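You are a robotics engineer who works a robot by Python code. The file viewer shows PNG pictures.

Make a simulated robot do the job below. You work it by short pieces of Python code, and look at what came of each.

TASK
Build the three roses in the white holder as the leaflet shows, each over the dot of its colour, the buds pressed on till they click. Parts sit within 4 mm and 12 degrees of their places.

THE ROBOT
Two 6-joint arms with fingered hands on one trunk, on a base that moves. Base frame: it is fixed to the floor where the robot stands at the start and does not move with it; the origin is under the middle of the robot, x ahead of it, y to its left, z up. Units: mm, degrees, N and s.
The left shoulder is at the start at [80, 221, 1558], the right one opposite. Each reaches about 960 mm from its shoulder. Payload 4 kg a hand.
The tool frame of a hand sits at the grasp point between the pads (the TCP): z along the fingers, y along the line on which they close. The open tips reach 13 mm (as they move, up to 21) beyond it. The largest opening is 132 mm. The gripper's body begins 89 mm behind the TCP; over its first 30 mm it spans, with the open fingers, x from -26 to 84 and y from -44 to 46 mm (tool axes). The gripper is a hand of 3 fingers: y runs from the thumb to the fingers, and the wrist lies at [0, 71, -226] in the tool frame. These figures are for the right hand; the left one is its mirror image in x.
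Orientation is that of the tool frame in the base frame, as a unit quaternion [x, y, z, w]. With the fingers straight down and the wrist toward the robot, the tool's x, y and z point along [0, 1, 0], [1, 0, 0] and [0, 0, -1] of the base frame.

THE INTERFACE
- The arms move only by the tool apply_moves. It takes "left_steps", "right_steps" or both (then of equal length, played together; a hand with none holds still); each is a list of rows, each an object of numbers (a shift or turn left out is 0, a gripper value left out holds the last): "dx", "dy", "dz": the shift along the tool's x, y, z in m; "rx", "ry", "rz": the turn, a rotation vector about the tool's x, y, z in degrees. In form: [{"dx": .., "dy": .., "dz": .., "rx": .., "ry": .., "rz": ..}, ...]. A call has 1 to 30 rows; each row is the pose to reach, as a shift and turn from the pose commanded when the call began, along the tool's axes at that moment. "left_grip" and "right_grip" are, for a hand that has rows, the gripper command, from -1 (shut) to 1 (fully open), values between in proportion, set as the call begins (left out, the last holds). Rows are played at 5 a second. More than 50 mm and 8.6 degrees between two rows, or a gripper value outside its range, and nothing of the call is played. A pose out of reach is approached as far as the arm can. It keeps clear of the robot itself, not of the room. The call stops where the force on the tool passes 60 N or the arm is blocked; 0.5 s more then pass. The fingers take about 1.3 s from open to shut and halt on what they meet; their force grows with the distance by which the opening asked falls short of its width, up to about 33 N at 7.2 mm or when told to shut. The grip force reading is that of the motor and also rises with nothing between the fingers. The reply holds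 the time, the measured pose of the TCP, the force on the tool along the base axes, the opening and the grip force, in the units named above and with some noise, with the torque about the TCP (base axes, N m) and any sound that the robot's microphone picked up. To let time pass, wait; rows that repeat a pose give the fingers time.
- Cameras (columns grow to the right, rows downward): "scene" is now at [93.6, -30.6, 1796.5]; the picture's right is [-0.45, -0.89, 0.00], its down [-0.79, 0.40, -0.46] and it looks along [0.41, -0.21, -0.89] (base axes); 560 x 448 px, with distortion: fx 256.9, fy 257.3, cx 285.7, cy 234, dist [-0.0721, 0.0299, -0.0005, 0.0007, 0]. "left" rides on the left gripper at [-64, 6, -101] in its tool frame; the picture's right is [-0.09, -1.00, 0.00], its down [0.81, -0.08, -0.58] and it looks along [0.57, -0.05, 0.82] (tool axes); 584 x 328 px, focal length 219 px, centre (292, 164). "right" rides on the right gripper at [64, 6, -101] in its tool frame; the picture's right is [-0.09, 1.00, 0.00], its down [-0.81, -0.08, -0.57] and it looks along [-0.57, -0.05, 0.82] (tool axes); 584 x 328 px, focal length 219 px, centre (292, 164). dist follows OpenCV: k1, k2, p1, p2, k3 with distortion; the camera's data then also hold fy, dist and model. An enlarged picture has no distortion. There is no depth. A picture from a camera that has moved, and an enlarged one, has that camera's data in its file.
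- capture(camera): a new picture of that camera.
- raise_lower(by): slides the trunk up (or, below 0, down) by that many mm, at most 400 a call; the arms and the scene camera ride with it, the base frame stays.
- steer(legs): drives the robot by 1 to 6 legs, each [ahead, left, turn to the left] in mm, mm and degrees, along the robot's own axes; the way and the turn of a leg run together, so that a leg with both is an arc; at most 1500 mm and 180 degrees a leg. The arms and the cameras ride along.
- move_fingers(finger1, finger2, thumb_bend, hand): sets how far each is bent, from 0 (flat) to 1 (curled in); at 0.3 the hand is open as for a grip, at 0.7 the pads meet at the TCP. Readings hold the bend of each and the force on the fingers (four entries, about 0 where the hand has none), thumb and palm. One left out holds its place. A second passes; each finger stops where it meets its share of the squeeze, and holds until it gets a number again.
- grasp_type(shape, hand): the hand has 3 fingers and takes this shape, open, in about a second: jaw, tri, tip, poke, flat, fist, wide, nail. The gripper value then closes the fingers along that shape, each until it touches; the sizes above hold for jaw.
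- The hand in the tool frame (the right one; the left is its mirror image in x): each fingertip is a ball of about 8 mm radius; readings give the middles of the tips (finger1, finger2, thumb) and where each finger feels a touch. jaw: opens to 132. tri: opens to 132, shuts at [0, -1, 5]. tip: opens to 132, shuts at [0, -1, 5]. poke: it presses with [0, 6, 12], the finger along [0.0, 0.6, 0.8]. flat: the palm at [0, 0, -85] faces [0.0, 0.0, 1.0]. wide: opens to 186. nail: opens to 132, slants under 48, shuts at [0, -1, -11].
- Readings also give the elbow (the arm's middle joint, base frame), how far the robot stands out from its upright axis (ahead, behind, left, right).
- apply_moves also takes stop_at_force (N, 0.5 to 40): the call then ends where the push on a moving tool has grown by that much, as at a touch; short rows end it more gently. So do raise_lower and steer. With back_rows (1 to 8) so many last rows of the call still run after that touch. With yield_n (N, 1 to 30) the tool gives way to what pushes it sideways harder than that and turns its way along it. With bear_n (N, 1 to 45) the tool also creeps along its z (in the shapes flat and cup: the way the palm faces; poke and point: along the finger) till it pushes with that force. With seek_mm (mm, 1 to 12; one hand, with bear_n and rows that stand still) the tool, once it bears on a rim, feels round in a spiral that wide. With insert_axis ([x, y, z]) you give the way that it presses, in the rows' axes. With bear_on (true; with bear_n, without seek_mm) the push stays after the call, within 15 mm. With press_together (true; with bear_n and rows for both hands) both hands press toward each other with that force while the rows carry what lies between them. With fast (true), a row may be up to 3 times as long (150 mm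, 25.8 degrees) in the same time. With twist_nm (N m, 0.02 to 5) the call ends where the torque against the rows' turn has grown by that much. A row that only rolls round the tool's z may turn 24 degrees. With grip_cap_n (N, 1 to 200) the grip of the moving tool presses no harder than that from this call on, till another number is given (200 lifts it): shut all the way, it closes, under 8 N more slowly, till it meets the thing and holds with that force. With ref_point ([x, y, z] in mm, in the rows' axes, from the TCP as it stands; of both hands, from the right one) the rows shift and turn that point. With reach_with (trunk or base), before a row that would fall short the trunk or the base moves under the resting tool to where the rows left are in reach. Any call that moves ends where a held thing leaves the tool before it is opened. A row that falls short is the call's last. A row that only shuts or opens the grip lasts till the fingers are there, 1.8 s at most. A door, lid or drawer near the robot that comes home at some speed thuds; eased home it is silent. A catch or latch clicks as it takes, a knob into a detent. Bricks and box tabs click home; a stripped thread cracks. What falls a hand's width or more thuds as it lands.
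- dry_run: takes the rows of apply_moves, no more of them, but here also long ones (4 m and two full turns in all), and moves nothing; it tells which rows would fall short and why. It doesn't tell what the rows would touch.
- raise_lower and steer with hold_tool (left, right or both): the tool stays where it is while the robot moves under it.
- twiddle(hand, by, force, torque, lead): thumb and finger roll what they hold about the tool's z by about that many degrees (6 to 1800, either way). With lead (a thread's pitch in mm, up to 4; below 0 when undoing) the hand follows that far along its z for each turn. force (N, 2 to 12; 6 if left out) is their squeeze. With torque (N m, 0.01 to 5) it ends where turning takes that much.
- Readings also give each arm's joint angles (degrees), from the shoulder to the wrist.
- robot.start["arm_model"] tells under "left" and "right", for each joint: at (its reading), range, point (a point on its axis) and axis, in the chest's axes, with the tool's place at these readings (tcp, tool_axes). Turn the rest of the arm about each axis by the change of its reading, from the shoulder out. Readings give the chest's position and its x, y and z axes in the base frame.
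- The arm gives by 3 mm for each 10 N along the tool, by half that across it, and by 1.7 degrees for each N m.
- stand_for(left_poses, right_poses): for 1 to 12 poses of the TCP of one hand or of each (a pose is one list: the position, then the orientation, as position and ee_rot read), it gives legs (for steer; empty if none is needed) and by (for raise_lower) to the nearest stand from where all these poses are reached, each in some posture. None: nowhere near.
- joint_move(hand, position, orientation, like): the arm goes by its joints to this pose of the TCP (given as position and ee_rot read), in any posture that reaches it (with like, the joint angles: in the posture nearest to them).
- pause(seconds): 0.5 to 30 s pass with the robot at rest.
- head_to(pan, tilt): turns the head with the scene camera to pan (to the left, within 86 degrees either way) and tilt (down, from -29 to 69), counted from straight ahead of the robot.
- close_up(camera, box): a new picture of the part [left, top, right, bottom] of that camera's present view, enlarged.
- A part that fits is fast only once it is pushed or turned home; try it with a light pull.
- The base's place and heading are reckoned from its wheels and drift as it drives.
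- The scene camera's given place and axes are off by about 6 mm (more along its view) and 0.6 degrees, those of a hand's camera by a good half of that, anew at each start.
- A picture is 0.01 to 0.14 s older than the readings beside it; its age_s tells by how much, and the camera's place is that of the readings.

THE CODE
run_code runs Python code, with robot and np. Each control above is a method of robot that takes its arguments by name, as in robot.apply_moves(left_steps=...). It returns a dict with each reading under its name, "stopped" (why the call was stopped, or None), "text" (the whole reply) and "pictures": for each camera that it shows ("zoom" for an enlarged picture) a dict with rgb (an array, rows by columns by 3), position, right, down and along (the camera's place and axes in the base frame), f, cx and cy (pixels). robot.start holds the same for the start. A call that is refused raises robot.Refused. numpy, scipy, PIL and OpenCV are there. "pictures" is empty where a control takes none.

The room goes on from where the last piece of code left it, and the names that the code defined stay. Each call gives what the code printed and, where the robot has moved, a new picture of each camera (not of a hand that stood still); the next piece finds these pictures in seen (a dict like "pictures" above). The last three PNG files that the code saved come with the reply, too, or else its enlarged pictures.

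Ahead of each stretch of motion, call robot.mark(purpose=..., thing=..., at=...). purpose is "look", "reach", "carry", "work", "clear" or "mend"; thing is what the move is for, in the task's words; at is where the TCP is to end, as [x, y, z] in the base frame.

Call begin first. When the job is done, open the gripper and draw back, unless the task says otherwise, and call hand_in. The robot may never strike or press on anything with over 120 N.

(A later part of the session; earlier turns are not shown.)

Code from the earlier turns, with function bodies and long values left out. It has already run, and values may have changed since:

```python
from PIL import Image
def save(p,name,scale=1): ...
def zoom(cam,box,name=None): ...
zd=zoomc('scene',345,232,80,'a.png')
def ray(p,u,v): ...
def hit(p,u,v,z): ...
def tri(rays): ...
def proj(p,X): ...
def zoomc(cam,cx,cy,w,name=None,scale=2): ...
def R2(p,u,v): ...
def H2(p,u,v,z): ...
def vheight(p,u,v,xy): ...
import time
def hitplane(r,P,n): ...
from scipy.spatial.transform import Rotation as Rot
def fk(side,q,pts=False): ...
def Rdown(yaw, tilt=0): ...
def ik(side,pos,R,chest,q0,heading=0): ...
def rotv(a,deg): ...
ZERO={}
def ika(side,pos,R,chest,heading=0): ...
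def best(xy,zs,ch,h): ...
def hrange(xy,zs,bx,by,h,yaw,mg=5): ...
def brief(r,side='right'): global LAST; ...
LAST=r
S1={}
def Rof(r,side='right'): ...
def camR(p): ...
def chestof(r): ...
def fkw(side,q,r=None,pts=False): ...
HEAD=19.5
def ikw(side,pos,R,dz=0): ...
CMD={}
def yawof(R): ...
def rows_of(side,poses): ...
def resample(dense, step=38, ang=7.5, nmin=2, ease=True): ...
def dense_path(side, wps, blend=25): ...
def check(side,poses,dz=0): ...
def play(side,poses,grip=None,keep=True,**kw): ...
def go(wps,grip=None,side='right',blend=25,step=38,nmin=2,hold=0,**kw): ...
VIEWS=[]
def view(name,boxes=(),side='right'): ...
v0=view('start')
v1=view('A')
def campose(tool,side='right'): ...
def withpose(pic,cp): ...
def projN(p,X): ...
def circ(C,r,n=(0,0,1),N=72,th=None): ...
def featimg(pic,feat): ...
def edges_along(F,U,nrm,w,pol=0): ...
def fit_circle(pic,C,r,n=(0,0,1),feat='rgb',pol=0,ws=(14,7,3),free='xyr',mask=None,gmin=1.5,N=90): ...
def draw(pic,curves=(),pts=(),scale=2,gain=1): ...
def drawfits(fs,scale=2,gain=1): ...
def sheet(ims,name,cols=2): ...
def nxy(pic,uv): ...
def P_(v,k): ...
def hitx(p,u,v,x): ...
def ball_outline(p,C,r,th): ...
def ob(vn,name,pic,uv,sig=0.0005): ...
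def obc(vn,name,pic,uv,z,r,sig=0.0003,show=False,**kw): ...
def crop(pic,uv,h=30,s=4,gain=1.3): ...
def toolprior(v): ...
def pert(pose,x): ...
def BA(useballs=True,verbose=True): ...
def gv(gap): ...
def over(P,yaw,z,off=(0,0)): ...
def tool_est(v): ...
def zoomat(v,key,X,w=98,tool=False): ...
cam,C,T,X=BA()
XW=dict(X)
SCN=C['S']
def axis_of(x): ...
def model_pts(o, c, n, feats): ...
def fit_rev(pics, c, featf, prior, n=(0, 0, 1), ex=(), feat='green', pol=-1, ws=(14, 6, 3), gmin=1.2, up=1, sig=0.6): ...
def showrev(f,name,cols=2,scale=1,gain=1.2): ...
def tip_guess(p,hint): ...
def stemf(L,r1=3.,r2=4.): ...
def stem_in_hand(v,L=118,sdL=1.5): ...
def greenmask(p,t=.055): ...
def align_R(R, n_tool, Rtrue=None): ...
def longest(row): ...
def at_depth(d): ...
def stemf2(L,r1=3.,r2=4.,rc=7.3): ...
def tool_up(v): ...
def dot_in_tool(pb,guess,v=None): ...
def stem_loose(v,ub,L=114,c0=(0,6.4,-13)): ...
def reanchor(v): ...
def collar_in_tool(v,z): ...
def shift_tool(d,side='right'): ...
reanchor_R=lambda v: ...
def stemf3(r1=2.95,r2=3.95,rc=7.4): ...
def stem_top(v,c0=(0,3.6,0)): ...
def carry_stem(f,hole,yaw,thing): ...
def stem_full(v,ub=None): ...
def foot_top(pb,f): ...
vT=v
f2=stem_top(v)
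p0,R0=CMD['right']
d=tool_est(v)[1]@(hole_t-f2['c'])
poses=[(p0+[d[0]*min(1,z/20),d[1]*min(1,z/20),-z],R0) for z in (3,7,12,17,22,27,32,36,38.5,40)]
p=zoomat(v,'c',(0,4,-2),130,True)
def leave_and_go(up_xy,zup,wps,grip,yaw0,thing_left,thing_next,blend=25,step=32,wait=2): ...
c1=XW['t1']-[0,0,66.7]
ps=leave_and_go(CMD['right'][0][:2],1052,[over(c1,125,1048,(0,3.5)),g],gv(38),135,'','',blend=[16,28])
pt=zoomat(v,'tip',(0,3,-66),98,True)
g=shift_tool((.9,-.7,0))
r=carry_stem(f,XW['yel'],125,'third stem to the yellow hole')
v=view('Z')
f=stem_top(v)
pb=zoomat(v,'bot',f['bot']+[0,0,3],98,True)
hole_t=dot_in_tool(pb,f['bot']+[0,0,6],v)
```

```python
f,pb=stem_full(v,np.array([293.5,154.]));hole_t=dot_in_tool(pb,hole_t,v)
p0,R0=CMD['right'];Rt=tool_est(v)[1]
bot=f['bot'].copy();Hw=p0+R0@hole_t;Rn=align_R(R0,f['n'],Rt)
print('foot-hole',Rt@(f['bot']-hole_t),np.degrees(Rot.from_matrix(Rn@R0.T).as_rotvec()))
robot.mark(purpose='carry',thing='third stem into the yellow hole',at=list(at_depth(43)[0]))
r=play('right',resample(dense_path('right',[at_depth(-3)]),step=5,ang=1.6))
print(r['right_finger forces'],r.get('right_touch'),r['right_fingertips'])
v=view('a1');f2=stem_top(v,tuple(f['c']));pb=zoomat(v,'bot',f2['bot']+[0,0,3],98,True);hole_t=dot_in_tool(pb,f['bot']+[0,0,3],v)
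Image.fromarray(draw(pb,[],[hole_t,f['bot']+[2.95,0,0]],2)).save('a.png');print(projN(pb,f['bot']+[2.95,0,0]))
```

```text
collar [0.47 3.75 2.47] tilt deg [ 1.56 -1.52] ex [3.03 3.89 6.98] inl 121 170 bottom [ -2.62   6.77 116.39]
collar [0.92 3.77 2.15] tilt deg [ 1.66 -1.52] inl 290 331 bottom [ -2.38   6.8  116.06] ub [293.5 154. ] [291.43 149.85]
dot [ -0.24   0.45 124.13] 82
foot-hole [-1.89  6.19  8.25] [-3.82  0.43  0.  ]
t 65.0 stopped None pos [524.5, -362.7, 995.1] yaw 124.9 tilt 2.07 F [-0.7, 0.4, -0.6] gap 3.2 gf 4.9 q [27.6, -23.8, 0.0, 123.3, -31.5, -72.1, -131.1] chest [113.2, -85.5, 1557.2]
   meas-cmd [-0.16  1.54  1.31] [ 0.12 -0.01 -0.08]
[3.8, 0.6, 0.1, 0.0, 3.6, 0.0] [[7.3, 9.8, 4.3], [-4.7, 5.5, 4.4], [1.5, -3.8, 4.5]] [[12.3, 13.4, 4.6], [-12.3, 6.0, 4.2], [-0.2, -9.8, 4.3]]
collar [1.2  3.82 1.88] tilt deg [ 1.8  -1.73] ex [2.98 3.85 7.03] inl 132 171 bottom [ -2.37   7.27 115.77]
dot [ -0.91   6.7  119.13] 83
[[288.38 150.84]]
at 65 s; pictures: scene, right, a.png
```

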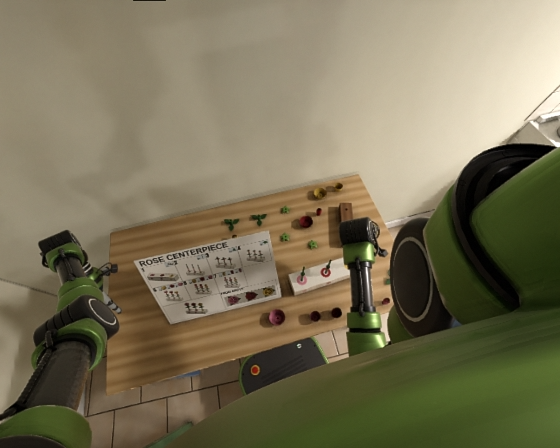

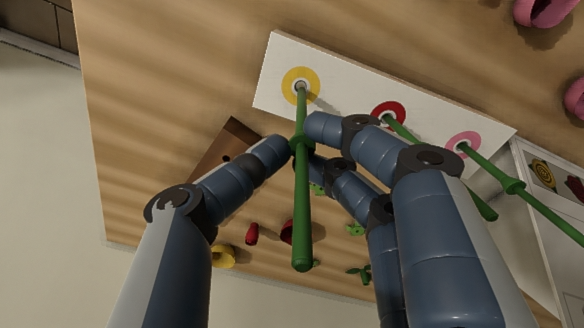

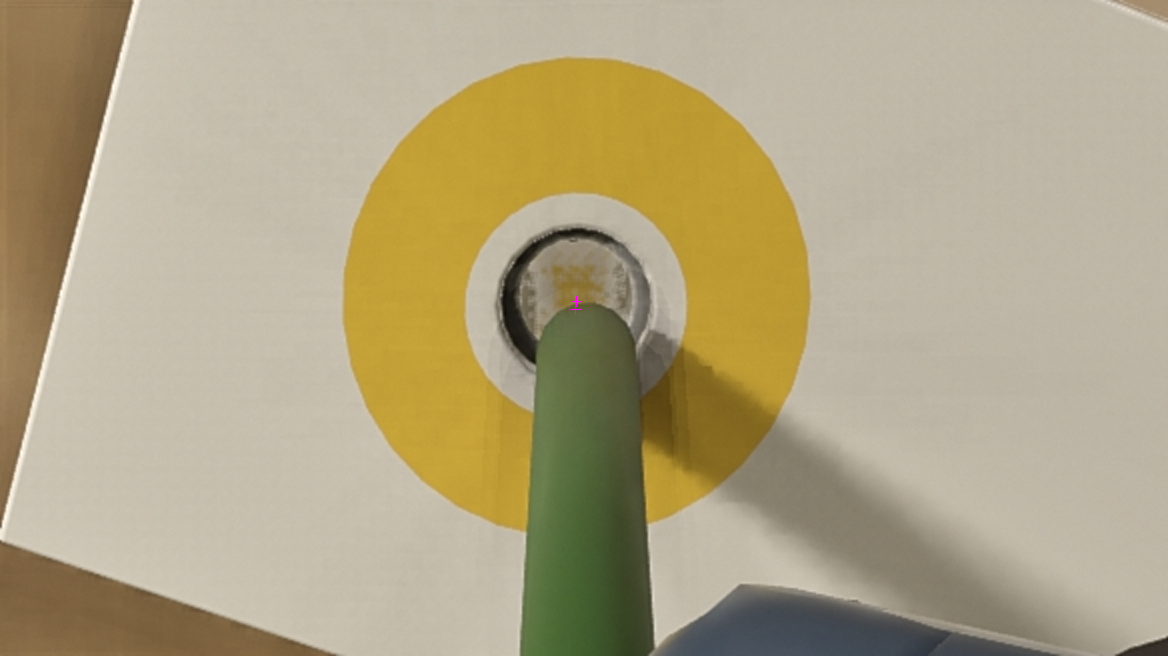

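```python
p0,R0=CMD['right'];bot=np.array([-2.5,7.35,116.]);d=R0@(hole_t-bot);print(d)
r=play('right',[(p0+[d[0],d[1],z],R0) for z in (0,-1,-2.5,-4,-5.5,-7)])
print(r['right_finger forces'],r.get('right_touch'),r['right_fingertips'])
v=view('a2');f3=stem_top(v,tuple(f2['c']));pb=zoomat(v,'bot',bot,98,True);hole_t=dot_in_tool(pb,bot+[0,0,-4],v)
I=[crop(pb,projN(pb,hole_t)[0],54,5,1.1)]
if abs(f3['c'][2]-f2['c'][2])<1.2 and hole_t[2]<bot[2]-2.5:
    p0,R0=CMD['right'];d=tool_est(v)[1]@(hole_t-f3['c']);D=-d[2]-71.5;print(d,D)
    poses=[(p0+[d[0]*min(1,z/20),d[1]*min(1,z/20),-z],R0) for z in (3,7,12,17,22,27,32,D-3.5,D-1.5,D)]
    r=play('right',poses,stop_at_force=3)
    print(r['right_finger forces'],r.get('right_touch'),r['right_fingertips'])
    v=view('a3');p=zoomat(v,'c',(0,4,0),130,True);I.append(draw(p,[circ(f3['c'],7.4)],[],1))
sheet(I,'a.png')
```

```text
[-0.96 -1.56 -3.06]
t 66.8 stopped None pos [523.5, -366.1, 987.6] yaw 125.1 tilt 2.07 F [-0.8, -0.4, 0.5] gap 3.4 gf 3.1 q [27.9, -24.1, 0.0, 122.2, -31.6, -70.8, -130.7] chest [113.2, -85.5, 1557.2]
   meas-cmd [-0.2  -0.3   0.81] [ 0.12 -0.    0.07]
[3.2, 0.6, 0.0, 0.1, 3.0, 0.1] [[6.6, 9.5, 4.2], [-6.6, 3.8, 3.1], [0.5, -3.1, 4.4]] [[12.3, 13.4, 4.6], [-12.3, 6.0, 4.2], [-0.2, -9.8, 4.3]]
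collar [1.43 3.43 1.21] tilt deg [ 1.94 -1.97] ex [2.93 3.87 7.11] inl 137 173 bottom [ -2.44   7.36 115.08]
dot [ -2.71   6.47 111.36] 82
[   0.55    0.88 -110.26] 38.76339225685466
t 69.2 stopped None pos [524.2, -364.0, 949.3] yaw 125.1 tilt 2.07 F [0.6, -0.1, -0.6] gap 4.4 gf 3.1 q [27.6, -23.8, 0.0, 115.8, -33.0, -65.8, -126.8] chest [113.2, -85.5, 1557.2]
   meas-cmd [-0.05  0.92  1.27] [ 0.12 -0.    0.07]
[2.7, 0.4, 0.1, 0.1, 2.2, 0.0] [[7.0, 9.0, 4.0], [-5.0, 5.8, 3.8], [1.2, -2.9, 4.9]] [[12.3, 13.4, 4.6], [-11.6, 7.4, 5.5], [-0.2, -9.8, 4.3]]
at 69 s; pictures: scene, right, a.png
```

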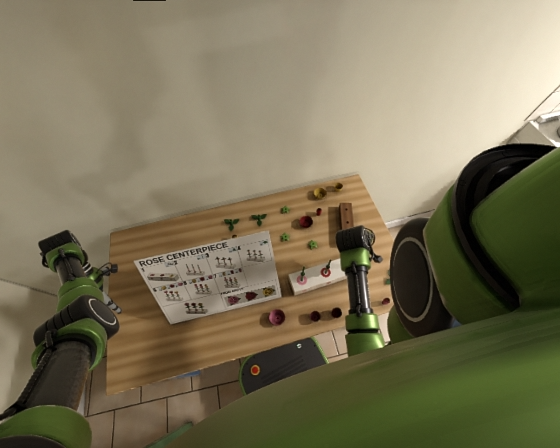

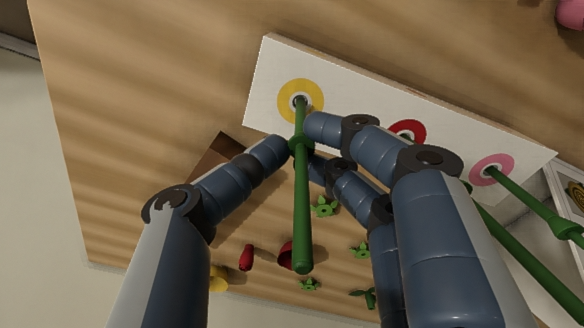

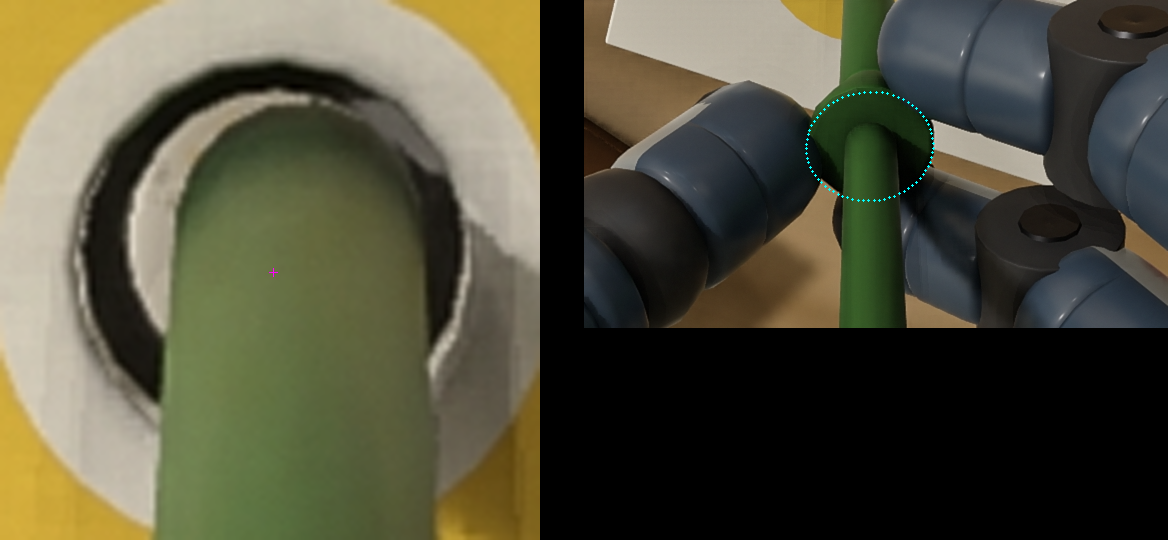

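```python
def SP(k): return withpose(S1[k],SCN)
ZT=820.5
PARTS={}
for n,k,uv,z in [('leaf1','a',(327,358),850.8),('leaf2','a',(665,301),850.8),('sep1','a',(984,221),832.9),('sep2','a',(982,548),832.9),('sep3','b',(412,852),832.9),
                 ('yout','b',(494,276),826.7),('rout','b',(328,616),826.7),('ybud','a',(380,548),858),('rbud','b',(487,447),858),('yin','b',(720,160),850)]:
    PARTS[n]=H2(SP(k),*uv,z);print(n,PARTS[n])
save(S1['d'],'a.png',2)
def az(a,b): return np.degrees(np.arctan2(a[1]-b[1],a[0]-b[0]))
for n,tips in dict(leaf1=[(248,346),(435,339),(332,487)],leaf2=[(576,294),(761,281),(675,429)]).items():
    for z in (822,828,834):
        T_=[H2(SP('a'),*t,z) for t in tips];c=np.mean(T_,0);print(n,z,c,[round(az(t,c)%120,1) for t in T_],[round(np.linalg.norm(t-c),1) for t in T_])
pA=withpose(v1['z']['leaf3'],campose(v1['tool']))
for z in (822,828,834):
    T_=[hit(pA,*t,z) for t in [(129,62),(449,16),(339,326)]];c=np.mean(T_,0);print('leaf3',z,c,[round(az(t,c)%120,1) for t in T_],[round(np.linalg.norm(t-c),1) for t in T_])
for n,tips,k in [('sep1',[(984,184),(1040,217),(1019,275),(950,274),(929,218)],'a'),('sep2',[(970,504),(1036,536),(1026,599),(955,610),(920,551)],'a'),('sep3',[],'c')]:
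    if tips: T_=[H2(SP(k),*t,822) for t in tips];print(n,[round(az(t,PARTS[n])%72,1) for t in T_],[round(np.linalg.norm((t-PARTS[n])[:2]),1) for t in T_])
print('holder dir',az(XW['yel'],XW['pink']))
pall=SP('all');BRw=H2(pall,516,651,ZT);e=np.array([np.cos(np.radians(-82.7)),np.sin(np.radians(-82.7)),0])
TRw=hitplane(R2(SP('a'),783,479),BRw,e);print('leaflet',BRw,TRw,np.linalg.norm(TRw-BRw))
print('wall',H2(SP('b'),960,18,ZT),H2(SP('b'),0,241,ZT),H2(SP('a'),0,235,ZT))
print('pbud old',H2(zd,636,645,820),'leaf3 old',H2(zd,647,338,820))
```

```text
leaf1 [790.3  81.  850.8]
leaf2 [797.99 -40.52 850.8 ]
sep1 [ 827.95 -160.11  832.9 ]
sep2 [ 693.21 -141.92  832.9 ]
sep3 [ 644.2  -251.11  832.9 ]
yout [ 884.1  -326.96  826.7 ]
rout [ 744.11 -238.69  826.7 ]
ybud [707.94  64.03 858.  ]
rbud [ 788.63 -302.39  858.  ]
yin [ 909.86 -417.53  850.  ]
leaf1 822 [793.79  82.42 822.  ] [np.float64(54.6), np.float64(55.1), np.float64(54.9)] [np.float64(39.8), np.float64(39.8), np.float64(40.2)]
leaf1 828 [790.22  81.37 828.  ] [np.float64(54.6), np.float64(55.1), np.float64(54.9)] [np.float64(39.6), np.float64(39.6), np.float64(39.9)]
leaf1 834 [786.64  80.32 834.  ] [np.float64(54.6), np.float64(55.1), np.float64(54.9)] [np.float64(39.3), np.float64(39.3), np.float64(39.7)]
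leaf2 822 [801.38 -40.03 822.  ] [np.float64(56.9), np.float64(57.5), np.float64(57.5)] [np.float64(40.0), np.float64(39.7), np.float64(40.2)]
leaf2 828 [797.76 -40.32 828.  ] [np.float64(56.9), np.float64(57.5), np.float64(57.5)] [np.float64(39.7), np.float64(39.5), np.float64(39.9)]
leaf2 834 [794.14 -40.61 834.  ] [np.float64(56.9), np.float64(57.5), np.float64(57.5)] [np.float64(39.5), np.float64(39.2), np.float64(39.7)]
leaf3 822 [ 458.69 -537.57  822.  ] [np.float64(1.7), np.float64(1.0), np.float64(1.4)] [np.float64(40.7), np.float64(40.7), np.float64(40.2)]
leaf3 828 [ 458.05 -536.71  828.  ] [np.float64(1.7), np.float64(1.0), np.float64(1.4)] [np.float64(39.8), np.float64(39.8), np.float64(39.4)]
leaf3 834 [ 457.4  -535.84  834.  ] [np.float64(1.7), np.float64(1.0), np.float64(1.4)] [np.float64(39.0), np.float64(39.0), np.float64(38.6)]
sep1 [np.float64(64.8), np.float64(69.1), np.float64(66.2), np.float64(62.6), np.float64(60.5)] [np.float64(23.6), np.float64(22.7), np.float64(21.3), np.float64(20.7), np.float64(22.4)]
sep2 [np.float64(3.4), np.float64(2.6), np.float64(3.0), np.float64(1.8), np.float64(71.5)] [np.float64(23.5), np.float64(21.7), np.float64(21.3), np.float64(21.2), np.float64(22.5)]
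holder dir -79.6361931221783
leaflet [447.34 -95.16 820.5 ] [ 574.71  -78.84 1122.48] 328.1492447947402
wall [ 988.97 -540.61  820.5 ] [ 930.49 -140.26  820.5 ] [878.82 206.93 820.5 ]
pbud old [ 368.04 -475.29  820.  ] leaf3 old [ 456.17 -537.55  820.  ]
at 69 s; pictures: a.png
```

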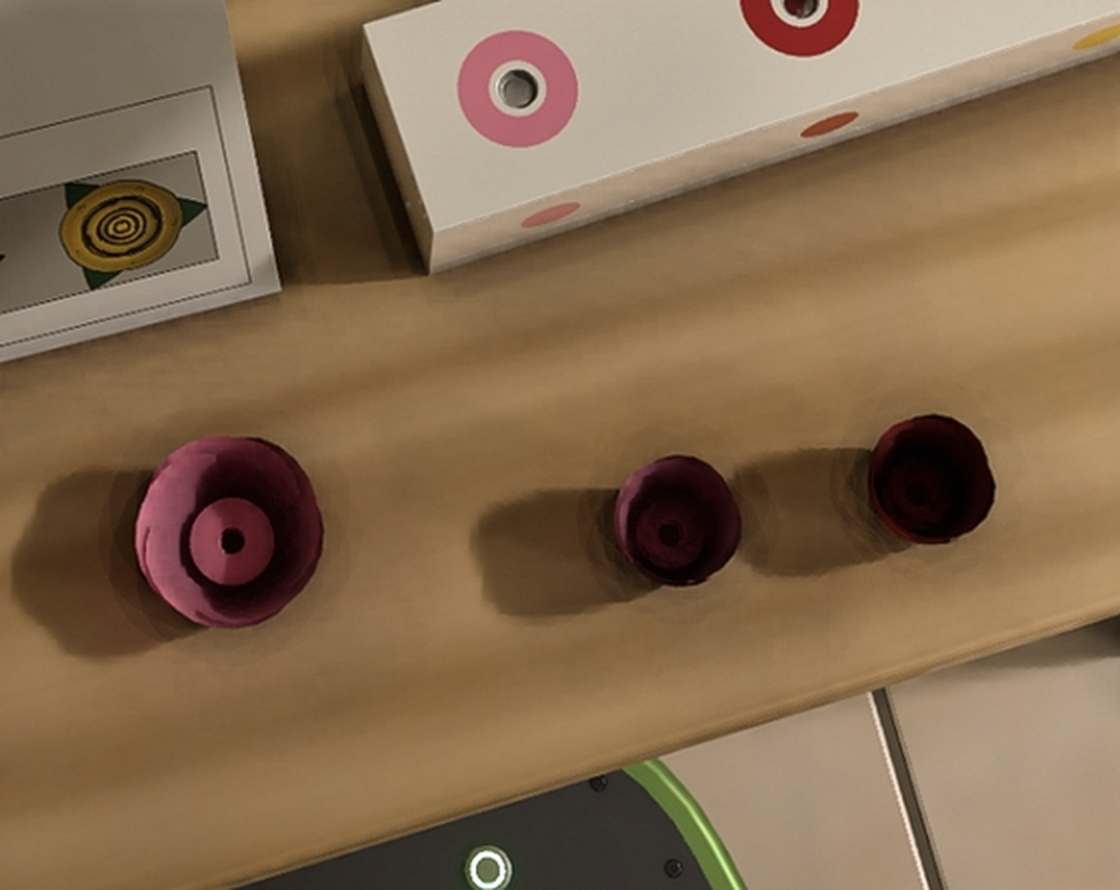

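```python
for n,uv,z in [('pout',(232,540),826.7),('pin',(670,534),826.7),('rin',(917,492),826.7)]:
    PARTS[n]=H2(SP('d'),*uv,z);print(n,PARTS[n])
PARTS['leaf3']=XW['leaf3'].copy();PARTS['pbud']=np.array([370.3,-474.7,858])
o,d=R2(SP('a'),783,479);ts=np.linspace(700,1000,3001);P=o+d*ts[:,None];TRw=P[np.argmin(abs(np.linalg.norm(P-BRw,axis=1)-300)+(P[:,2]>1150)*99)];print(BRw,TRw)
eL=np.array([np.cos(np.radians(97.4)),np.sin(np.radians(97.4)),0]);uL=(TRw-BRw)/300;nL=np.cross(eL,uL)
def d_leaflet(P):
    Q=np.atleast_2d(P)-BRw;a=np.clip(Q@eL,0,422);b=np.clip(Q@uL,0,300)
    return np.linalg.norm(Q-a[:,None]*eL-b[:,None]*uL,axis=1)
W0=np.array([988.97,-540.61,0]);wn=np.array([np.cos(np.radians(8.38)),np.sin(np.radians(8.38)),0])
def d_wall(P): return (W0-np.atleast_2d(P))@wn
def body(pos,R,q,dz=0,gap=30,side='right'):
    T_,R_,P=fkw(side,q,pts=True);P=[p+[0,0,dz] for p in P];S=[]
    def cap(a,b,r,name,n=10):
        for t in np.linspace(0,1,n): S.append((*(a+(b-a)*t),r,name))
    sx=1 if side=='right' else -1
    w=lambda x,y,z: pos+R@np.array([x*sx,y,z],float)
    cap(P[1],P[3],62,0);cap(P[3],P[4],55,1,5);cap(P[4],P[5],42,2);cap(P[5],P[5],58,3,1);cap(P[5],w(0,0,-140),45,4);cap(w(0,0,-140),w(0,0,-95),48,5,3)
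    cap(w(64,6,-101),w(75,6,-118),24,6,2)
    k=50+gap*.2
    for x in (-12,12): cap(w(x,35,-90),w(x,k,-47),13,7,4);cap(w(x,k,-47),w(x,gap/2+26,-12),11,7,4);cap(w(x,gap/2+26,-12),w(x,gap/2+8,5),9,7,3)
    cap(w(0,-35,-90),w(0,-k,-47),15,8,4);cap(w(0,-k,-47),w(0,-gap/2-24,-14),12,8,4);cap(w(0,-gap/2-24,-14),w(0,-gap/2-9,4),9,8,3)
    return np.array(S)
NM=['upper','elbow','fore','wrist','flange','palm','cam','fingers','thumb']
def clear(pos,R,dz=0,gap=30):
    pos=np.array(pos,float);q,m=ikw('right',pos,R,dz)
    if q is None: return (-99,-99,'',-99,'')
    S=body(pos,R,q,dz,gap);a=d_leaflet(S[:,:3])-S[:,3];b=d_wall(S[:,:3])-S[:,3]
    return (round(m),round(a.min()),NM[int(S[a.argmin(),4])],round(b.min()),NM[int(S[b.argmin(),4])])
for n,z in (('leaf2',847),('leaf1',847),('ybud',856)):
    print(n)
    for dz in (25,-30,-80,-130):
        print(dz,[(y,clear([*PARTS[n][:2],z],Rdown(y),dz)[:3]) for y in (90,120,135,150,165,180,195)])
```

```text
pout [369.72 -71.57 826.7 ]
pin [ 353.88 -206.    826.7 ]
rin [ 356.25 -284.34  826.7 ]
[447.34 -95.16 820.5 ] [ 597.72  -78.31 1079.51]
leaf2
25 [(90, (-99, -99, '')), (120, (-99, -99, '')), (135, (-99, -99, '')), (150, (-99, -99, '')), (165, (-99, -99, '')), (180, (-99, -99, '')), (195, (-99, -99, ''))]
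-30 [(90, (-99, -99, '')), (120, (-99, -99, '')), (135, (-99, -99, '')), (150, (30, 14, 'fore')), (165, (38, 1, 'fore')), (180, (34, -2, 'fore')), (195, (7, 5, 'fore'))]
-80 [(90, (-99, -99, '')), (120, (32, 7, 'fore')), (135, (42, -9, 'fore')), (150, (49, -22, 'fore')), (165, (47, -21, 'fore')), (180, (27, -18, 'fore')), (195, (5, -6, 'fore'))]
-130 [(90, (18, -8, 'elbow')), (120, (29, -29, 'fore')), (135, (37, -36, 'fore')), (150, (45, -35, 'fore')), (165, (41, -27, 'fore')), (180, (23, -16, 'fore')), (195, (3, -4, 'fore'))]
leaf1
25 [(90, (-99, -99, '')), (120, (-99, -99, '')), (135, (-99, -99, '')), (150, (-99, -99, '')), (165, (-99, -99, '')), (180, (-99, -99, '')), (195, (-99, -99, ''))]
-30 [(90, (-99, -99, '')), (120, (-99, -99, '')), (135, (-99, -99, '')), (150, (-99, -99, '')), (165, (-99, -99, '')), (180, (-99, -99, '')), (195, (-99, -99, ''))]
-80 [(90, (-99, -99, '')), (120, (-99, -99, '')), (135, (-99, -99, '')), (150, (-99, -99, '')), (165, (23, 12, 'fore')), (180, (34, -4, 'fore')), (195, (24, -10, 'fore'))]
-130 [(90, (-99, -99, '')), (120, (-99, -99, '')), (135, (19, 13, 'fore')), (150, (36, -15, 'fore')), (165, (44, -26, 'fore')), (180, (39, -33, 'fore')), (195, (19, -36, 'fore'))]
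ybud
25 [(90, (-99, -99, '')), (120, (-99, -99, '')), (135, (-99, -99, '')), (150, (-99, -99, '')), (165, (17, 0, 'fore')), (180, (30, -9, 'fore')), (195, (36, -11, 'fore'))]
-30 [(90, (-99, -99, '')), (120, (-99, -99, '')), (135, (31, -1, 'fore')), (150, (41, -14, 'fore')), (165, (48, -20, 'fore')), (180, (49, -22, 'fore')), (195, (29, -23, 'fore'))]
-80 [(90, (-99, -99, '')), (120, (26, -13, 'fore')), (135, (33, -24, 'fore')), (150, (41, -28, 'fore')), (165, (49, -34, 'fore')), (180, (43, -33, 'fore')), (195, (24, -32, 'fore'))]
-130 [(90, (6, -18, 'fore')), (120, (18, -35, 'fore')), (135, (25, -39, 'fore')), (150, (33, -33, 'fore')), (165, (42, -39, 'fore')), (180, (38, -38, 'fore')), (195, (20, -38, 'fore'))]
at 69 s; pictures: none, as the robot has not moved
```

```python
def Rtilt(yaw,ty=0,tx=0): return Rdown(yaw)@rotv([0,1,0],ty)@rotv([1,0,0],tx)
def quick(pos,R,ch,h):
    q,m=ika('right',pos,R,ch,h)
    if q is None or m<6: return None
    c,s=np.cos(np.radians(h)),np.sin(np.radians(h));Rc=np.array([[c,-s,0],[s,c,0],[0,0,1]])
    Z=ZERO['right'];R1=rotv([0,0,-1],q[0]);E=Z['P'][1]+R1@rotv([0,-1,0],q[1])@(Z['P'][3]-Z['P'][1]);E=ch+Rc@E
    W=pos+R@Z['w'];F=E+Rc@R1@rotv([0,-1,0],q[1]+q[3])@(Z['P'][4]-Z['P'][3])
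    t=np.linspace(0,1,14)[:,None]
    P=np.vstack([F+(W-F)*t,E+(F-E)*t,W,W+(pos+R@[0,0,-100]-W)*t]);rad=np.r_[np.full(14,40),np.full(14,50),55,np.full(14,48)]
    return (d_leaflet(P)-rad).min(),m,q
c0,_=chestof(LAST)
for n,z in (('leaf2',847),('leaf1',847),('ybud',856)):
    pos=np.r_[PARTS[n][:2],z]
    for ty in (0,-10,-20,-30):
        out=[]
        for dz in range(-200,26,15):
            for y in range(90,216,10):
                s=quick(pos,Rtilt(y,ty),c0+[0,0,dz],HEAD)
                if s and s[2][3]>20: out.append((round(s[0]),dz,y,round(s[1]),round(s[2][3])))
        out.sort(reverse=True);print(n,ty,out[:5])
print(Rtilt(180,-20)@ZERO['right']['w'])
```

```text
leaf2 0 [(37, 10, 210, 12, 28), (31, -5, 160, 18, 20), (31, -80, 110, 20, 22), (29, 10, 180, 20, 22), (28, -5, 210, 9, 37)]
leaf2 -10 [(55, -5, 210, 26, 31), (51, 10, 200, 9, 26), (49, -20, 210, 20, 39), (45, -35, 210, 17, 45), (42, -50, 210, 15, 50)]
leaf2 -20 [(79, -20, 210, 25, 27), (72, -35, 210, 29, 36), (70, -5, 200, 24, 28), (68, -50, 210, 24, 43), (67, -155, 210, 8, 69)]
leaf2 -30 [(96, -50, 210, 25, 27), (93, -20, 200, 20, 22), (91, -65, 210, 30, 36), (89, -80, 210, 26, 43), (88, -95, 210, 22, 48)]
leaf1 0 [(22, -50, 190, 20, 22), (16, -50, 200, 21, 27), (13, -65, 180, 26, 28), (9, -125, 140, 23, 25), (8, -80, 170, 28, 30)]
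leaf1 -10 [(20, -35, 190, 22, 24), (20, -35, 170, 19, 21), (18, -35, 180, 22, 24), (15, -65, 140, 19, 21), (10, -50, 200, 6, 32)]
leaf1 -20 [(13, -65, 210, 13, 30), (12, -20, 180, 21, 23), (7, -35, 190, 13, 29), (4, -20, 170, 25, 27), (4, -20, 150, 20, 22)]
leaf1 -30 [(23, -80, 210, 23, 25), (13, -95, 210, 17, 34), (9, -110, 210, 12, 41), (8, -65, 200, 9, 32), (8, -125, 210, 9, 46)]
ybud 0 [(11, -95, 90, 14, 29), (10, -80, 100, 20, 29), (8, -65, 110, 26, 29), (5, -50, 120, 28, 30), (3, -35, 130, 29, 31)]
ybud -10 [(7, -50, 90, 22, 24), (2, -35, 100, 24, 26), (-3, -20, 110, 26, 28), (-4, -65, 90, 19, 34), (-6, -5, 120, 27, 29)]
ybud -20 [(-4, 25, 210, 18, 35), (-11, 10, 210, 12, 42), (-17, -5, 210, 7, 48), (-20, -5, 100, 20, 22), (-20, -35, 90, 26, 30)]
ybud -30 [(3, 10, 210, 30, 33), (-2, -5, 210, 23, 41), (-4, -20, 210, 17, 47), (-4, -65, 210, 7, 61), (-5, -35, 210, 13, 52)]
[-70.72 -77.18 212.07]
at 69 s; pictures: none, as the robot has not moved
```

```python
def basex(by,dist=175): return 362-(by+635)*0.1476-dist/0.989
t0=time.time()
for by in (-550,-400,-250,-100,50):
  for h in (20,40,60,80):
    row=[]
    for n,z in (('leaf1',847),('ybud',856)):
        pos=np.r_[PARTS[n][:2],z];out=[(-99,)]
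        for cz in range(1220,1590,40):
            for y in range(90+h-20,200+h,20):
                s=quick(pos,Rtilt(y,0),np.array([basex(by)+8,by+3,cz]),h)
                if s and s[2][3]>22: out.append((round(s[0]),cz,y,round(s[1])))
        out.sort(reverse=True);row.append(out[0])
    print(by,h,row)
print(time.time()-t0)
```

```text
-550 20 [(-99,), (-99,)]
-550 40 [(-99,), (-99,)]
-550 60 [(-99,), (-2, 1220, 230, 10)]
-550 80 [(79, 1220, 270, 27), (39, 1220, 270, 19)]
-400 20 [(-99,), (-36, 1220, 210, 27)]
-400 40 [(16, 1220, 210, 21), (-1, 1460, 230, 10)]
-400 60 [(56, 1220, 250, 10), (10, 1540, 250, 18)]
-400 80 [(57, 1220, 270, 24), (34, 1220, 270, 18)]
-250 20 [(-11, 1220, 210, 9), (-5, 1500, 210, 20)]
-250 40 [(19, 1500, 210, 22), (11, 1460, 110, 18)]
-250 60 [(58, 1580, 250, 24), (17, 1580, 130, 30)]
-250 80 [(42, 1580, 270, 40), (-3, 1580, 270, 57)]
-100 20 [(18, 1500, 190, 22), (15, 1460, 90, 16)]
-100 40 [(35, 1580, 230, 31), (24, 1580, 110, 29)]
-100 60 [(40, 1580, 130, 35), (-8, 1580, 130, 38)]
-100 80 [(28, 1580, 270, 36), (-7, 1580, 270, 35)]
50 20 [(21, 1500, 130, 27), (24, 1580, 110, 23)]
50 40 [(40, 1580, 130, 30), (-1, 1580, 110, 35)]
50 60 [(19, 1580, 250, 48), (-13, 1580, 250, 45)]
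50 80 [(39, 1580, 270, 17), (-3, 1580, 270, 13)]
1.4259352684020996
at 69 s; pictures: none, as the robot has not moved
```

```python
def quick(pos,R,ch,h,mm=6):
    q,m=ika('right',pos,R,ch,h)
    if q is None or m<mm: return None
    c,s=np.cos(np.radians(h)),np.sin(np.radians(h));Rc=np.array([[c,-s,0],[s,c,0],[0,0,1]])
    Z=ZERO['right'];R1=rotv([0,0,-1],q[0]);E=Z['P'][1]+R1@rotv([0,-1,0],q[1])@(Z['P'][3]-Z['P'][1]);E=ch+Rc@E
    W=pos+R@Z['w'];F=E+Rc@R1@rotv([0,-1,0],q[1]+q[3])@(Z['P'][4]-Z['P'][3])
    t=np.linspace(0,1,24)[:,None]
    P=np.vstack([F+(W-F)*t,E+(F-E)*t,W,W+(pos+R@[0,0,-100]-W)*t]);rad=np.r_[np.full(24,40),np.full(24,50),55,np.full(24,48)]
    return (d_leaflet(P)-rad).min(),m,q
for n,z in (('leaf1',847),('ybud',856)):
    pos=np.r_[PARTS[n][:2],z]
    for ty in (25,15,0,-15,-25):
        out=[];out2=[]
        for dz in range(-260,26,10):
            for y in range(60,300,10):
                s=quick(pos,Rtilt(y,ty),c0+[0,0,dz],HEAD)
                if s and s[2][3]>20: (out if s[2][6]<0 else out2).append((round(s[0]),dz,y,round(s[1]),round(s[2][3])))
        out.sort(reverse=True);out2.sort(reverse=True);print(n,ty,out[:3],'| other',out2[:3])
save(vT['full'],'a.png',2)
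```

```text
leaf1 25 [(-8, -80, 210, 19, 21), (-11, -110, 200, 21, 23), (-13, -60, 220, 18, 24)] | other [(9, -20, 290, 20, 22), (-3, -30, 290, 29, 31), (-4, -10, 270, 23, 25)]
leaf1 15 [(8, -120, 180, 18, 20), (6, -60, 210, 21, 24), (3, -80, 200, 24, 26)] | other [(27, -50, 290, 20, 22), (21, -40, 280, 23, 25), (20, -30, 270, 21, 23)]
leaf1 0 [(22, -50, 190, 20, 22), (20, -70, 170, 20, 22), (19, -100, 150, 19, 21)] | other [(30, -90, 270, 20, 22), (25, -80, 260, 25, 27), (23, -50, 230, 24, 26)]
leaf1 -15 [(19, -30, 190, 21, 23), (11, -30, 180, 25, 27), (9, -30, 160, 23, 25)] | other [(24, -50, 210, 11, 24), (19, -70, 220, 24, 27), (19, -90, 230, 26, 28)]
leaf1 -25 [(3, -20, 180, 23, 25), (2, -10, 170, 20, 22), (-5, -10, 160, 23, 25)] | other [(30, -90, 220, 19, 21), (22, -120, 230, 20, 22), (19, -70, 210, 20, 26)]
ybud 25 [(-13, -120, 160, 23, 25), (-14, -150, 150, 24, 26), (-15, -90, 170, 22, 24)] | other [(-34, 20, 290, 47, 49), (-35, 10, 280, 52, 54), (-35, 0, 280, 56, 58)]
ybud 15 [(12, -150, 110, 14, 21), (4, -120, 130, 24, 26), (3, -100, 140, 24, 26)] | other [(-6, 20, 290, 38, 40), (-10, 10, 290, 43, 45), (-13, 20, 280, 42, 44)]
ybud 0 [(24, -110, 70, 9, 21), (21, -100, 80, 13, 23), (20, -70, 100, 19, 21)] | other [(30, -10, 290, 25, 27), (29, 20, 270, 20, 22), (24, 0, 280, 27, 29)]
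ybud -15 [(5, -100, 60, 8, 24), (2, -80, 70, 14, 25), (-1, -60, 80, 19, 26)] | other [(33, -70, 280, 22, 24), (32, -50, 270, 22, 24), (31, -30, 260, 22, 24)]
ybud -25 [(-15, -100, 60, 9, 25), (-15, -260, 200, 10, 99), (-16, -240, 200, 9, 96)] | other [(30, -80, 260, 20, 22), (27, -30, 240, 22, 24), (22, -60, 250, 26, 28)]
at 69 s; pictures: a.png
```

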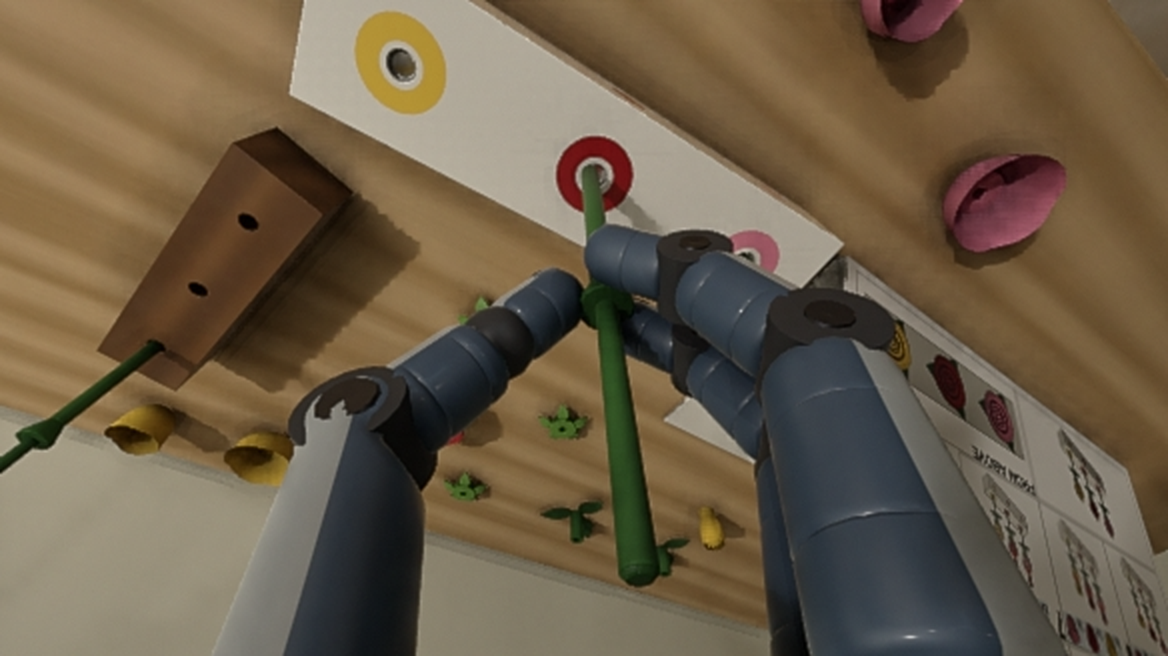

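```python
for vv,uv in ((v0,(159,110)),(v1,(292,158))):
    p=withpose(vv['z']['leaf3'],campose(T[vv['name']]));f_=fit_circle(p,hit(p,*uv,850.9),7,feat='lum',pol=-1,ws=(6,3,2),gmin=.7);print(f_['C'],f_['r'],f_['inl'])
reanchor(v)
p0,R0=CMD['right']
robot.mark(purpose='clear',thing='third stem',at=[p0[0],p0[1]-15,1048])
ps=leave_and_go(p0[:2],1030,[((p0[0]-6,p0[1]-22,1050),122)],0,125,'','',blend=16,step=28)
r=play('right',ps,grip=gv(37))
v=view('b0');vb0=v
for k in ('yel','red','pink'):
    zoomat(v,k,XW[k],98);zoomat(v,k+'tip',XW[k]+[0,0,136],98);zoomat(v,k+'col',XW[k]+[0,0,70],98)
sheet([draw(P_(v,k+s),[],[XW[k]+[0,0,h]],1) for k in ('yel','red','pink') for s,h in (('tip',136),('col',70))],'a.png')
```

```text
[ 458.41 -536.91  850.9 ] 6.963215325867643 53
[ 458.44 -536.92  850.9 ] 6.987262179633896 68
t 72.2 stopped None pos [516.8, -387.3, 1050.2] yaw 121.8 tilt 0.16 F [0.2, 0.1, 1.2] gap 38.4 gf 0.0 q [34.9, -22.6, 0.0, 132.0, -26.5, -78.7, -139.1] chest [113.1, -85.5, 1557.2]
   meas-cmd [-1.12 -0.95  0.2 ] [-0.08 -0.14 -0.2 ]
at 72 s; pictures: scene, right, a.png
```

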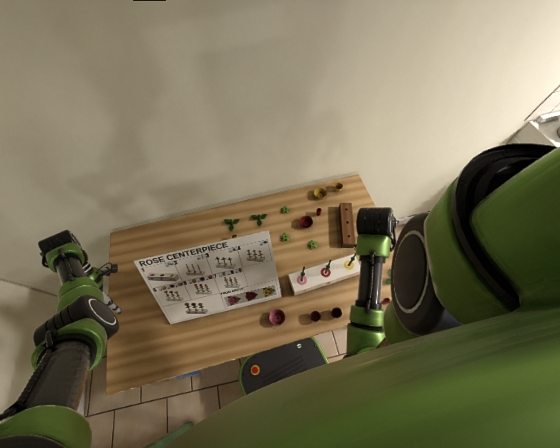

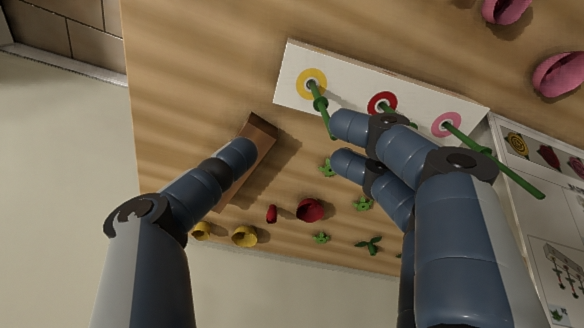

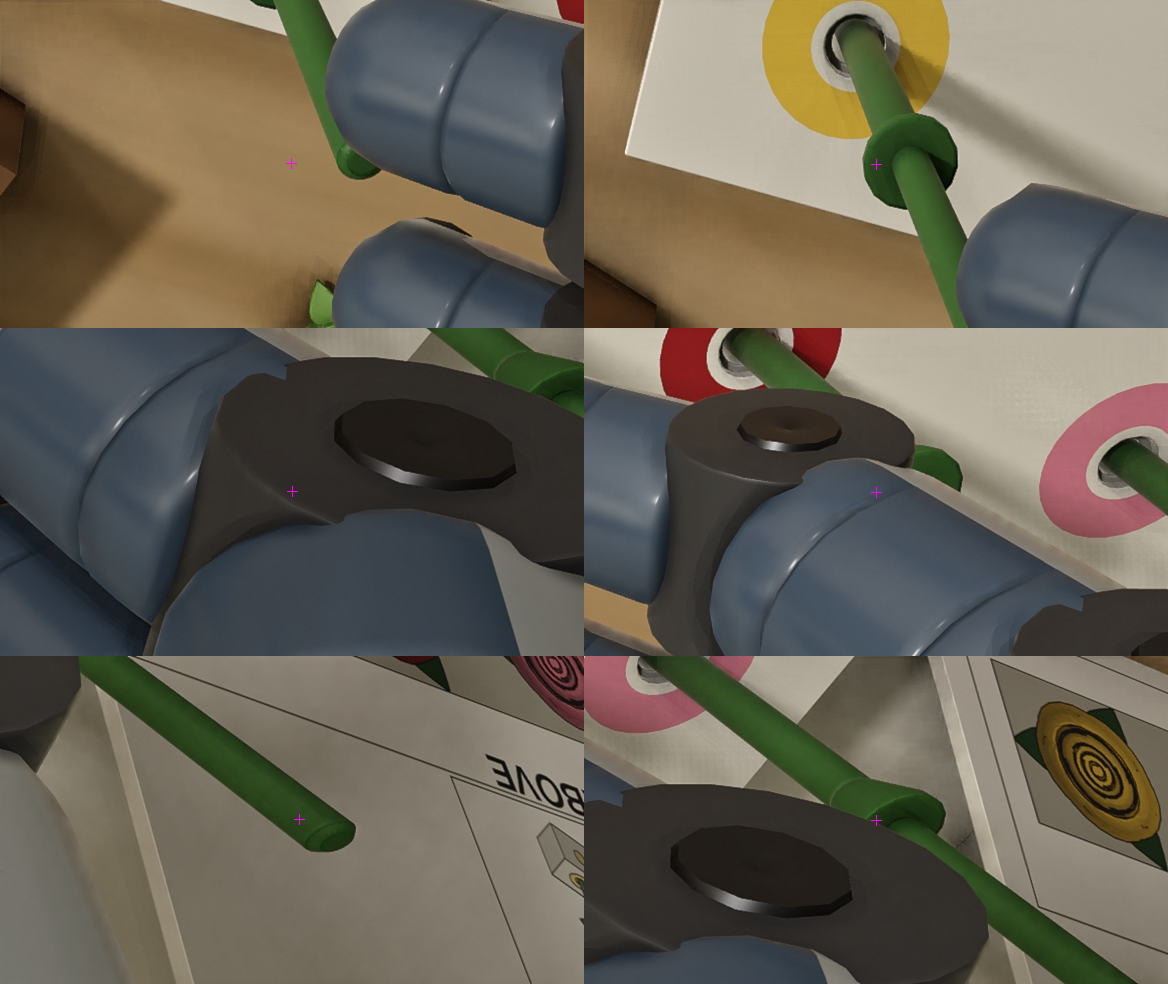

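```python
RD=18.88
def locate(v,keys,verbose=True):
    # hand position from the holder's dots, orientation from the readings
    R=tool_est(v)[1];p0=tool_est(v)[0];cp=campose((p0,R));ds=[]
    for k in keys:
        pic=withpose(v['z'][k],cp);f=fit_circle(pic,XW[k],RD,feat='sat',pol=-1,free='xyz',ws=(30,14,7,3))
        if verbose: print(k,f['C']-XW[k],f['inl'])
        if f['inl']>=35: ds.append((f['C']-XW[k],f['inl']**2))
    d=sum(a*w for a,w in ds)/sum(w for a,w in ds);v['tool']=(p0-d,R);return v['tool']
def PW(v,k): return withpose(v['z'][k],campose(v['tool']))
locate(v,['yel','pink']);print(v['tool'][0]-v['cmd'][0])
def scene_reg(pic,keys):
    q=withpose(pic,SCN);ds=[]
    for k in keys:
        f=fit_circle(q,XW[k],RD,feat='sat',pol=-1,free='xy',ws=(20,10,5,3));print('scene',k,f['C']-XW[k],f['inl']);ds.append(f['C']-XW[k])
    return withpose(pic,(SCN[0]-np.mean(ds,0),SCN[1]))
sp=scene_reg(zoomc('scene',325,268,93),['pink','red'])
Image.fromarray(draw(sp,[],[XW[k]+[0,0,136] for k in ('pink','red','yel')],2)).save('a.png')
```

```text
yel [0.11 1.28 0.23] 84
pink [-0.16  1.66  0.4 ] 84
[-0.43 -1.95 -0.44]
scene pink [ 1.97 -0.62  0.  ] 83
scene red [ 1.87 -0.5   0.  ] 83
at 72 s; pictures: a.png
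```

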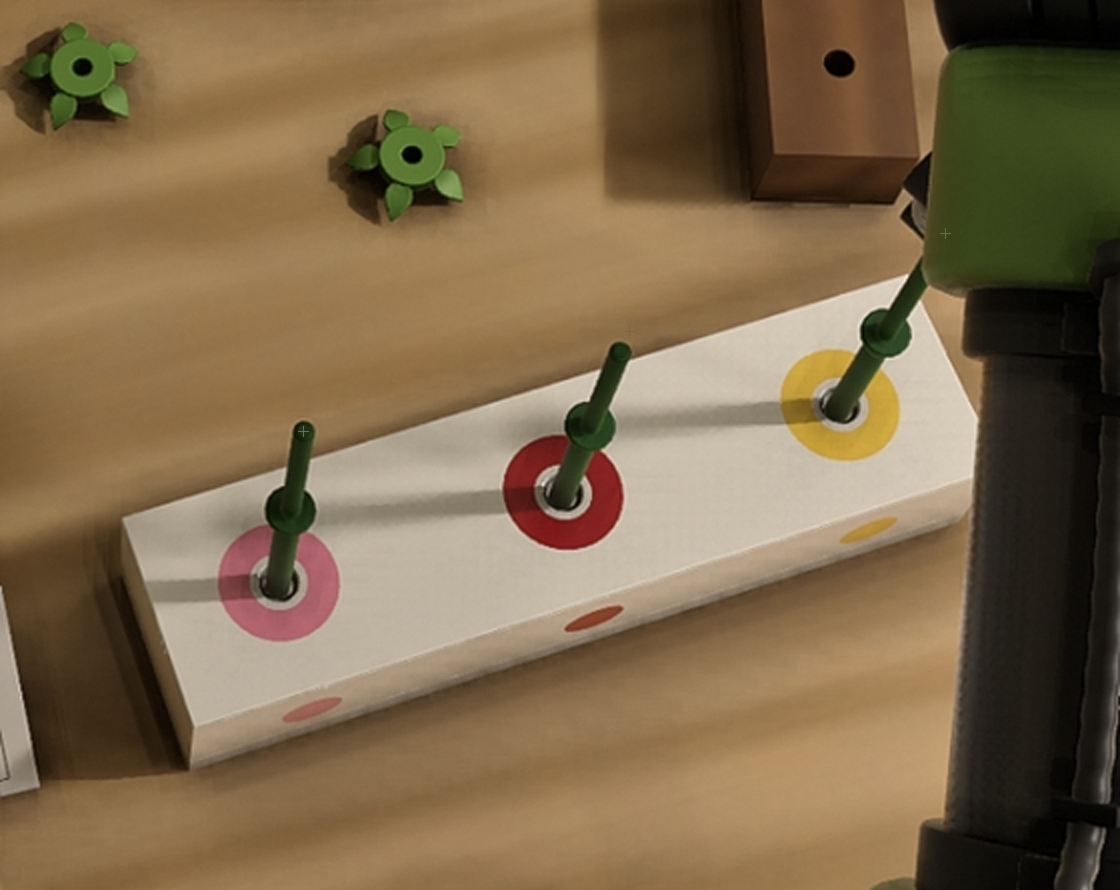

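```python
tp_,e_=tri([ray(PW(v,'pinktip'),336.5,182.5),R2(sp,304,429.5)]);print(tp_,e_,tp_-XW['pink'])
cy_=fit_circle(PW(v,'yelcol'),hit(PW(v,'yelcol'),327,160,947),7.4,ws=(6,3));cs_=fit_circle(sp,H2(sp,885,333,947),7.4,ws=(3,2))
Xc,e_=tri([ray(PW(v,'yelcol'),*cy_['uv']),ray(sp,*cs_['uv'])]);print(Xc,e_,Xc-XW['yel'],cy_['r'],cs_['r'])
print('red tip',H2(sp,621,350,tp_[2])-XW['red'],'yel tip',hit(PW(v,'yeltip'),361,160,tp_[2])-XW['yel'])
```

```text
[ 484.94 -176.56 1014.97] [0.23, 0.23] [ -0.52   0.16 138.71]
[ 516.54 -360.84  946.51] [0.18, 0.18] [-3.05  2.5  70.26] 7.401396022672064 7.39582908829449
red tip [ -6.11   4.12 138.71] yel tip [ -5.58   3.56 138.72]
at 72 s; pictures: none, as the robot has not moved
```

```python
ZTIP=1014.3
CMD['right']=[v['tool'][0].copy(),v['tool'][1].copy()]
g=over(PARTS['leaf3'],90,846.5,(0,3.3))
robot.mark(purpose='reach',thing='leaves for the yellow rose',at=list(g[0]))
r=go([((478,-490,1035),104),over(PARTS['leaf3'],90,905,(0,3.3)),g],grip=gv(36),blend=[45,30],step=36)
def leaf_in_tool(v,c0=(0,3.3,-4),n=(0,0,1)):
    p=zoomat(v,'c',(0,3,0),110,True)
    f=fit_circle(p,c0,6.98,n=n,feat='lum',pol=0,free='xy',ws=(45,20,8),gmin=.8)
    f=fit_circle(p,f['C'],6.98,n=n,feat='rgb',pol=0,free='xyz',ws=(8,4,2),gmin=.8);print('tube top',f['C'],f['inl']);return f
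v=view('b1');f=leaf_in_tool(v);Image.fromarray(drawfits([f])).save('a.png');print(toolprior(v)[0]-v['cmd'][0])
```

```text
t 74.5 stopped None pos [459.3, -537.8, 846.9] yaw 90.0 tilt 0.26 F [0.6, 0.8, 0.0] gap 37.3 gf 0.0 q [65.0, -12.3, 0.0, 89.8, -34.6, -52.4, -120.0] chest [113.5, -85.9, 1557.3]
   meas-cmd [0.86 2.41 0.4 ] [0.11 0.23 0.  ]
tube top [  4.53   3.12 -11.14] 10
[ 0.89  2.59 -0.66]
at 75 s; pictures: scene, right, a.png
```

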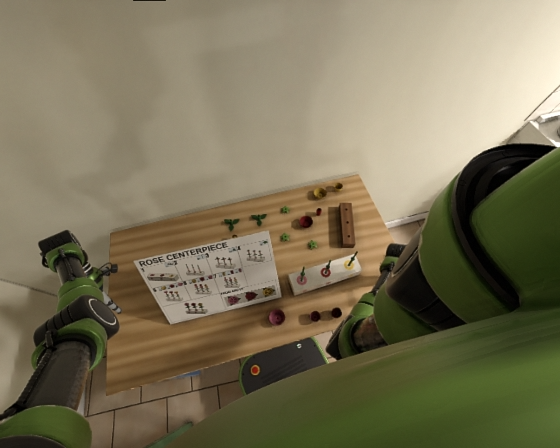

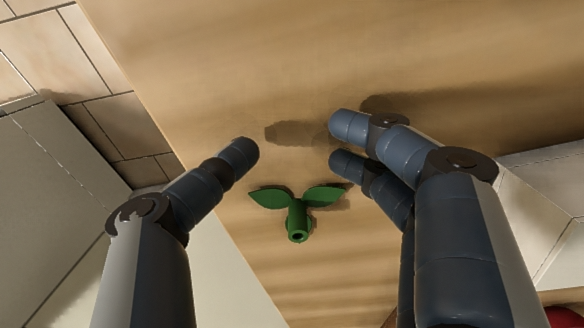

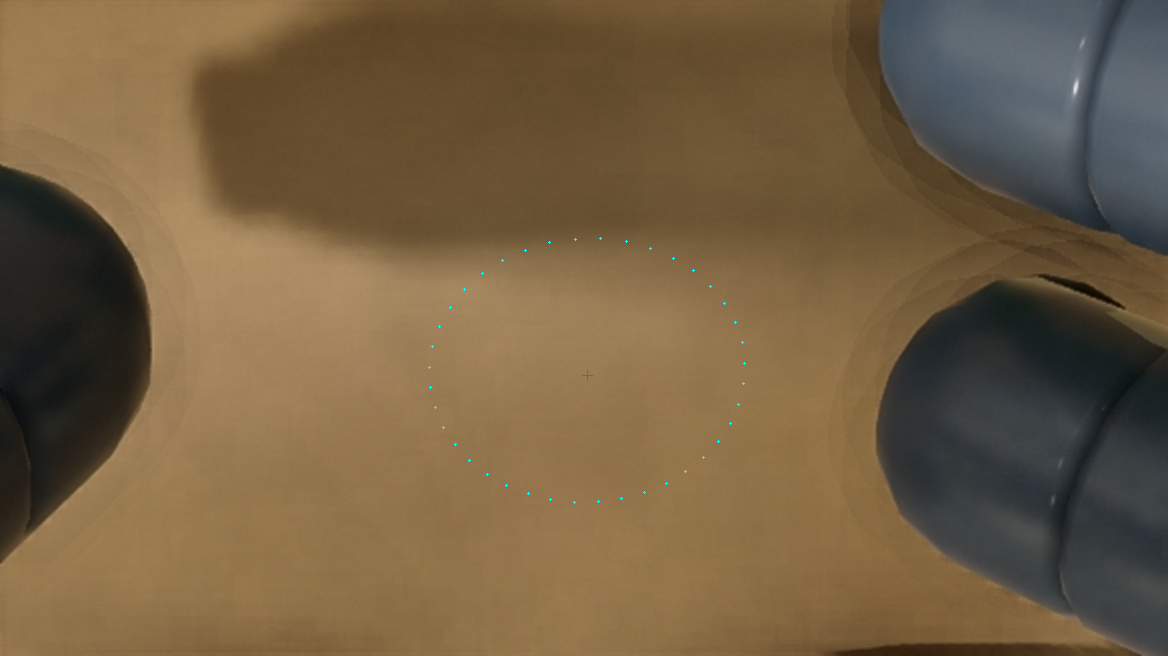

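```python
v['tool']=tool_est(v);pf=withpose(v['full'],campose(v['tool']))
print('leaf now',hit(pf,298,235,850.9))
Image.fromarray(draw(pf,[],[XW['rFR'],XW['rFL'],XW['leaf3'],XW['yel']],2)).save('a.png')
for vv in VIEWS:
    pf_=withpose(vv['full'],campose(vv['cmd']))
    o=[]
    for X_ in (XW['leaf3'],hit(pf,298,235,850.9)):
        u=projN(pf_,X_)[0];dep=(X_-pf_['position'])@pf_['along'];o.append((u.round(),bool(dep>0 and 0<u[0]<584 and 0<u[1]<328)))
    if o[0][1] or o[1][1]: print(vv['name'],o)
print(hit(withpose(robot.capture(camera='scene')['pictures']['scene'],SCN),390,277,835))
import glob;print(sorted(glob.glob('*scene*'))[-30:])
```

```text
leaf now [ 520.93 -542.07  850.9 ]
start [(array([161.,  23.]), True), (array([247.,  54.]), True)]
A [(array([257.,  47.]), True), (array([262., 104.]), True)]
b0 [(array([180., -67.]), False), (array([165.,   3.]), True)]
b1 [(array([301., 157.]), True), (array([300., 235.]), True)]
[ 463.85 -524.25  835.  ]
[]
at 75 s; pictures: a.png
```

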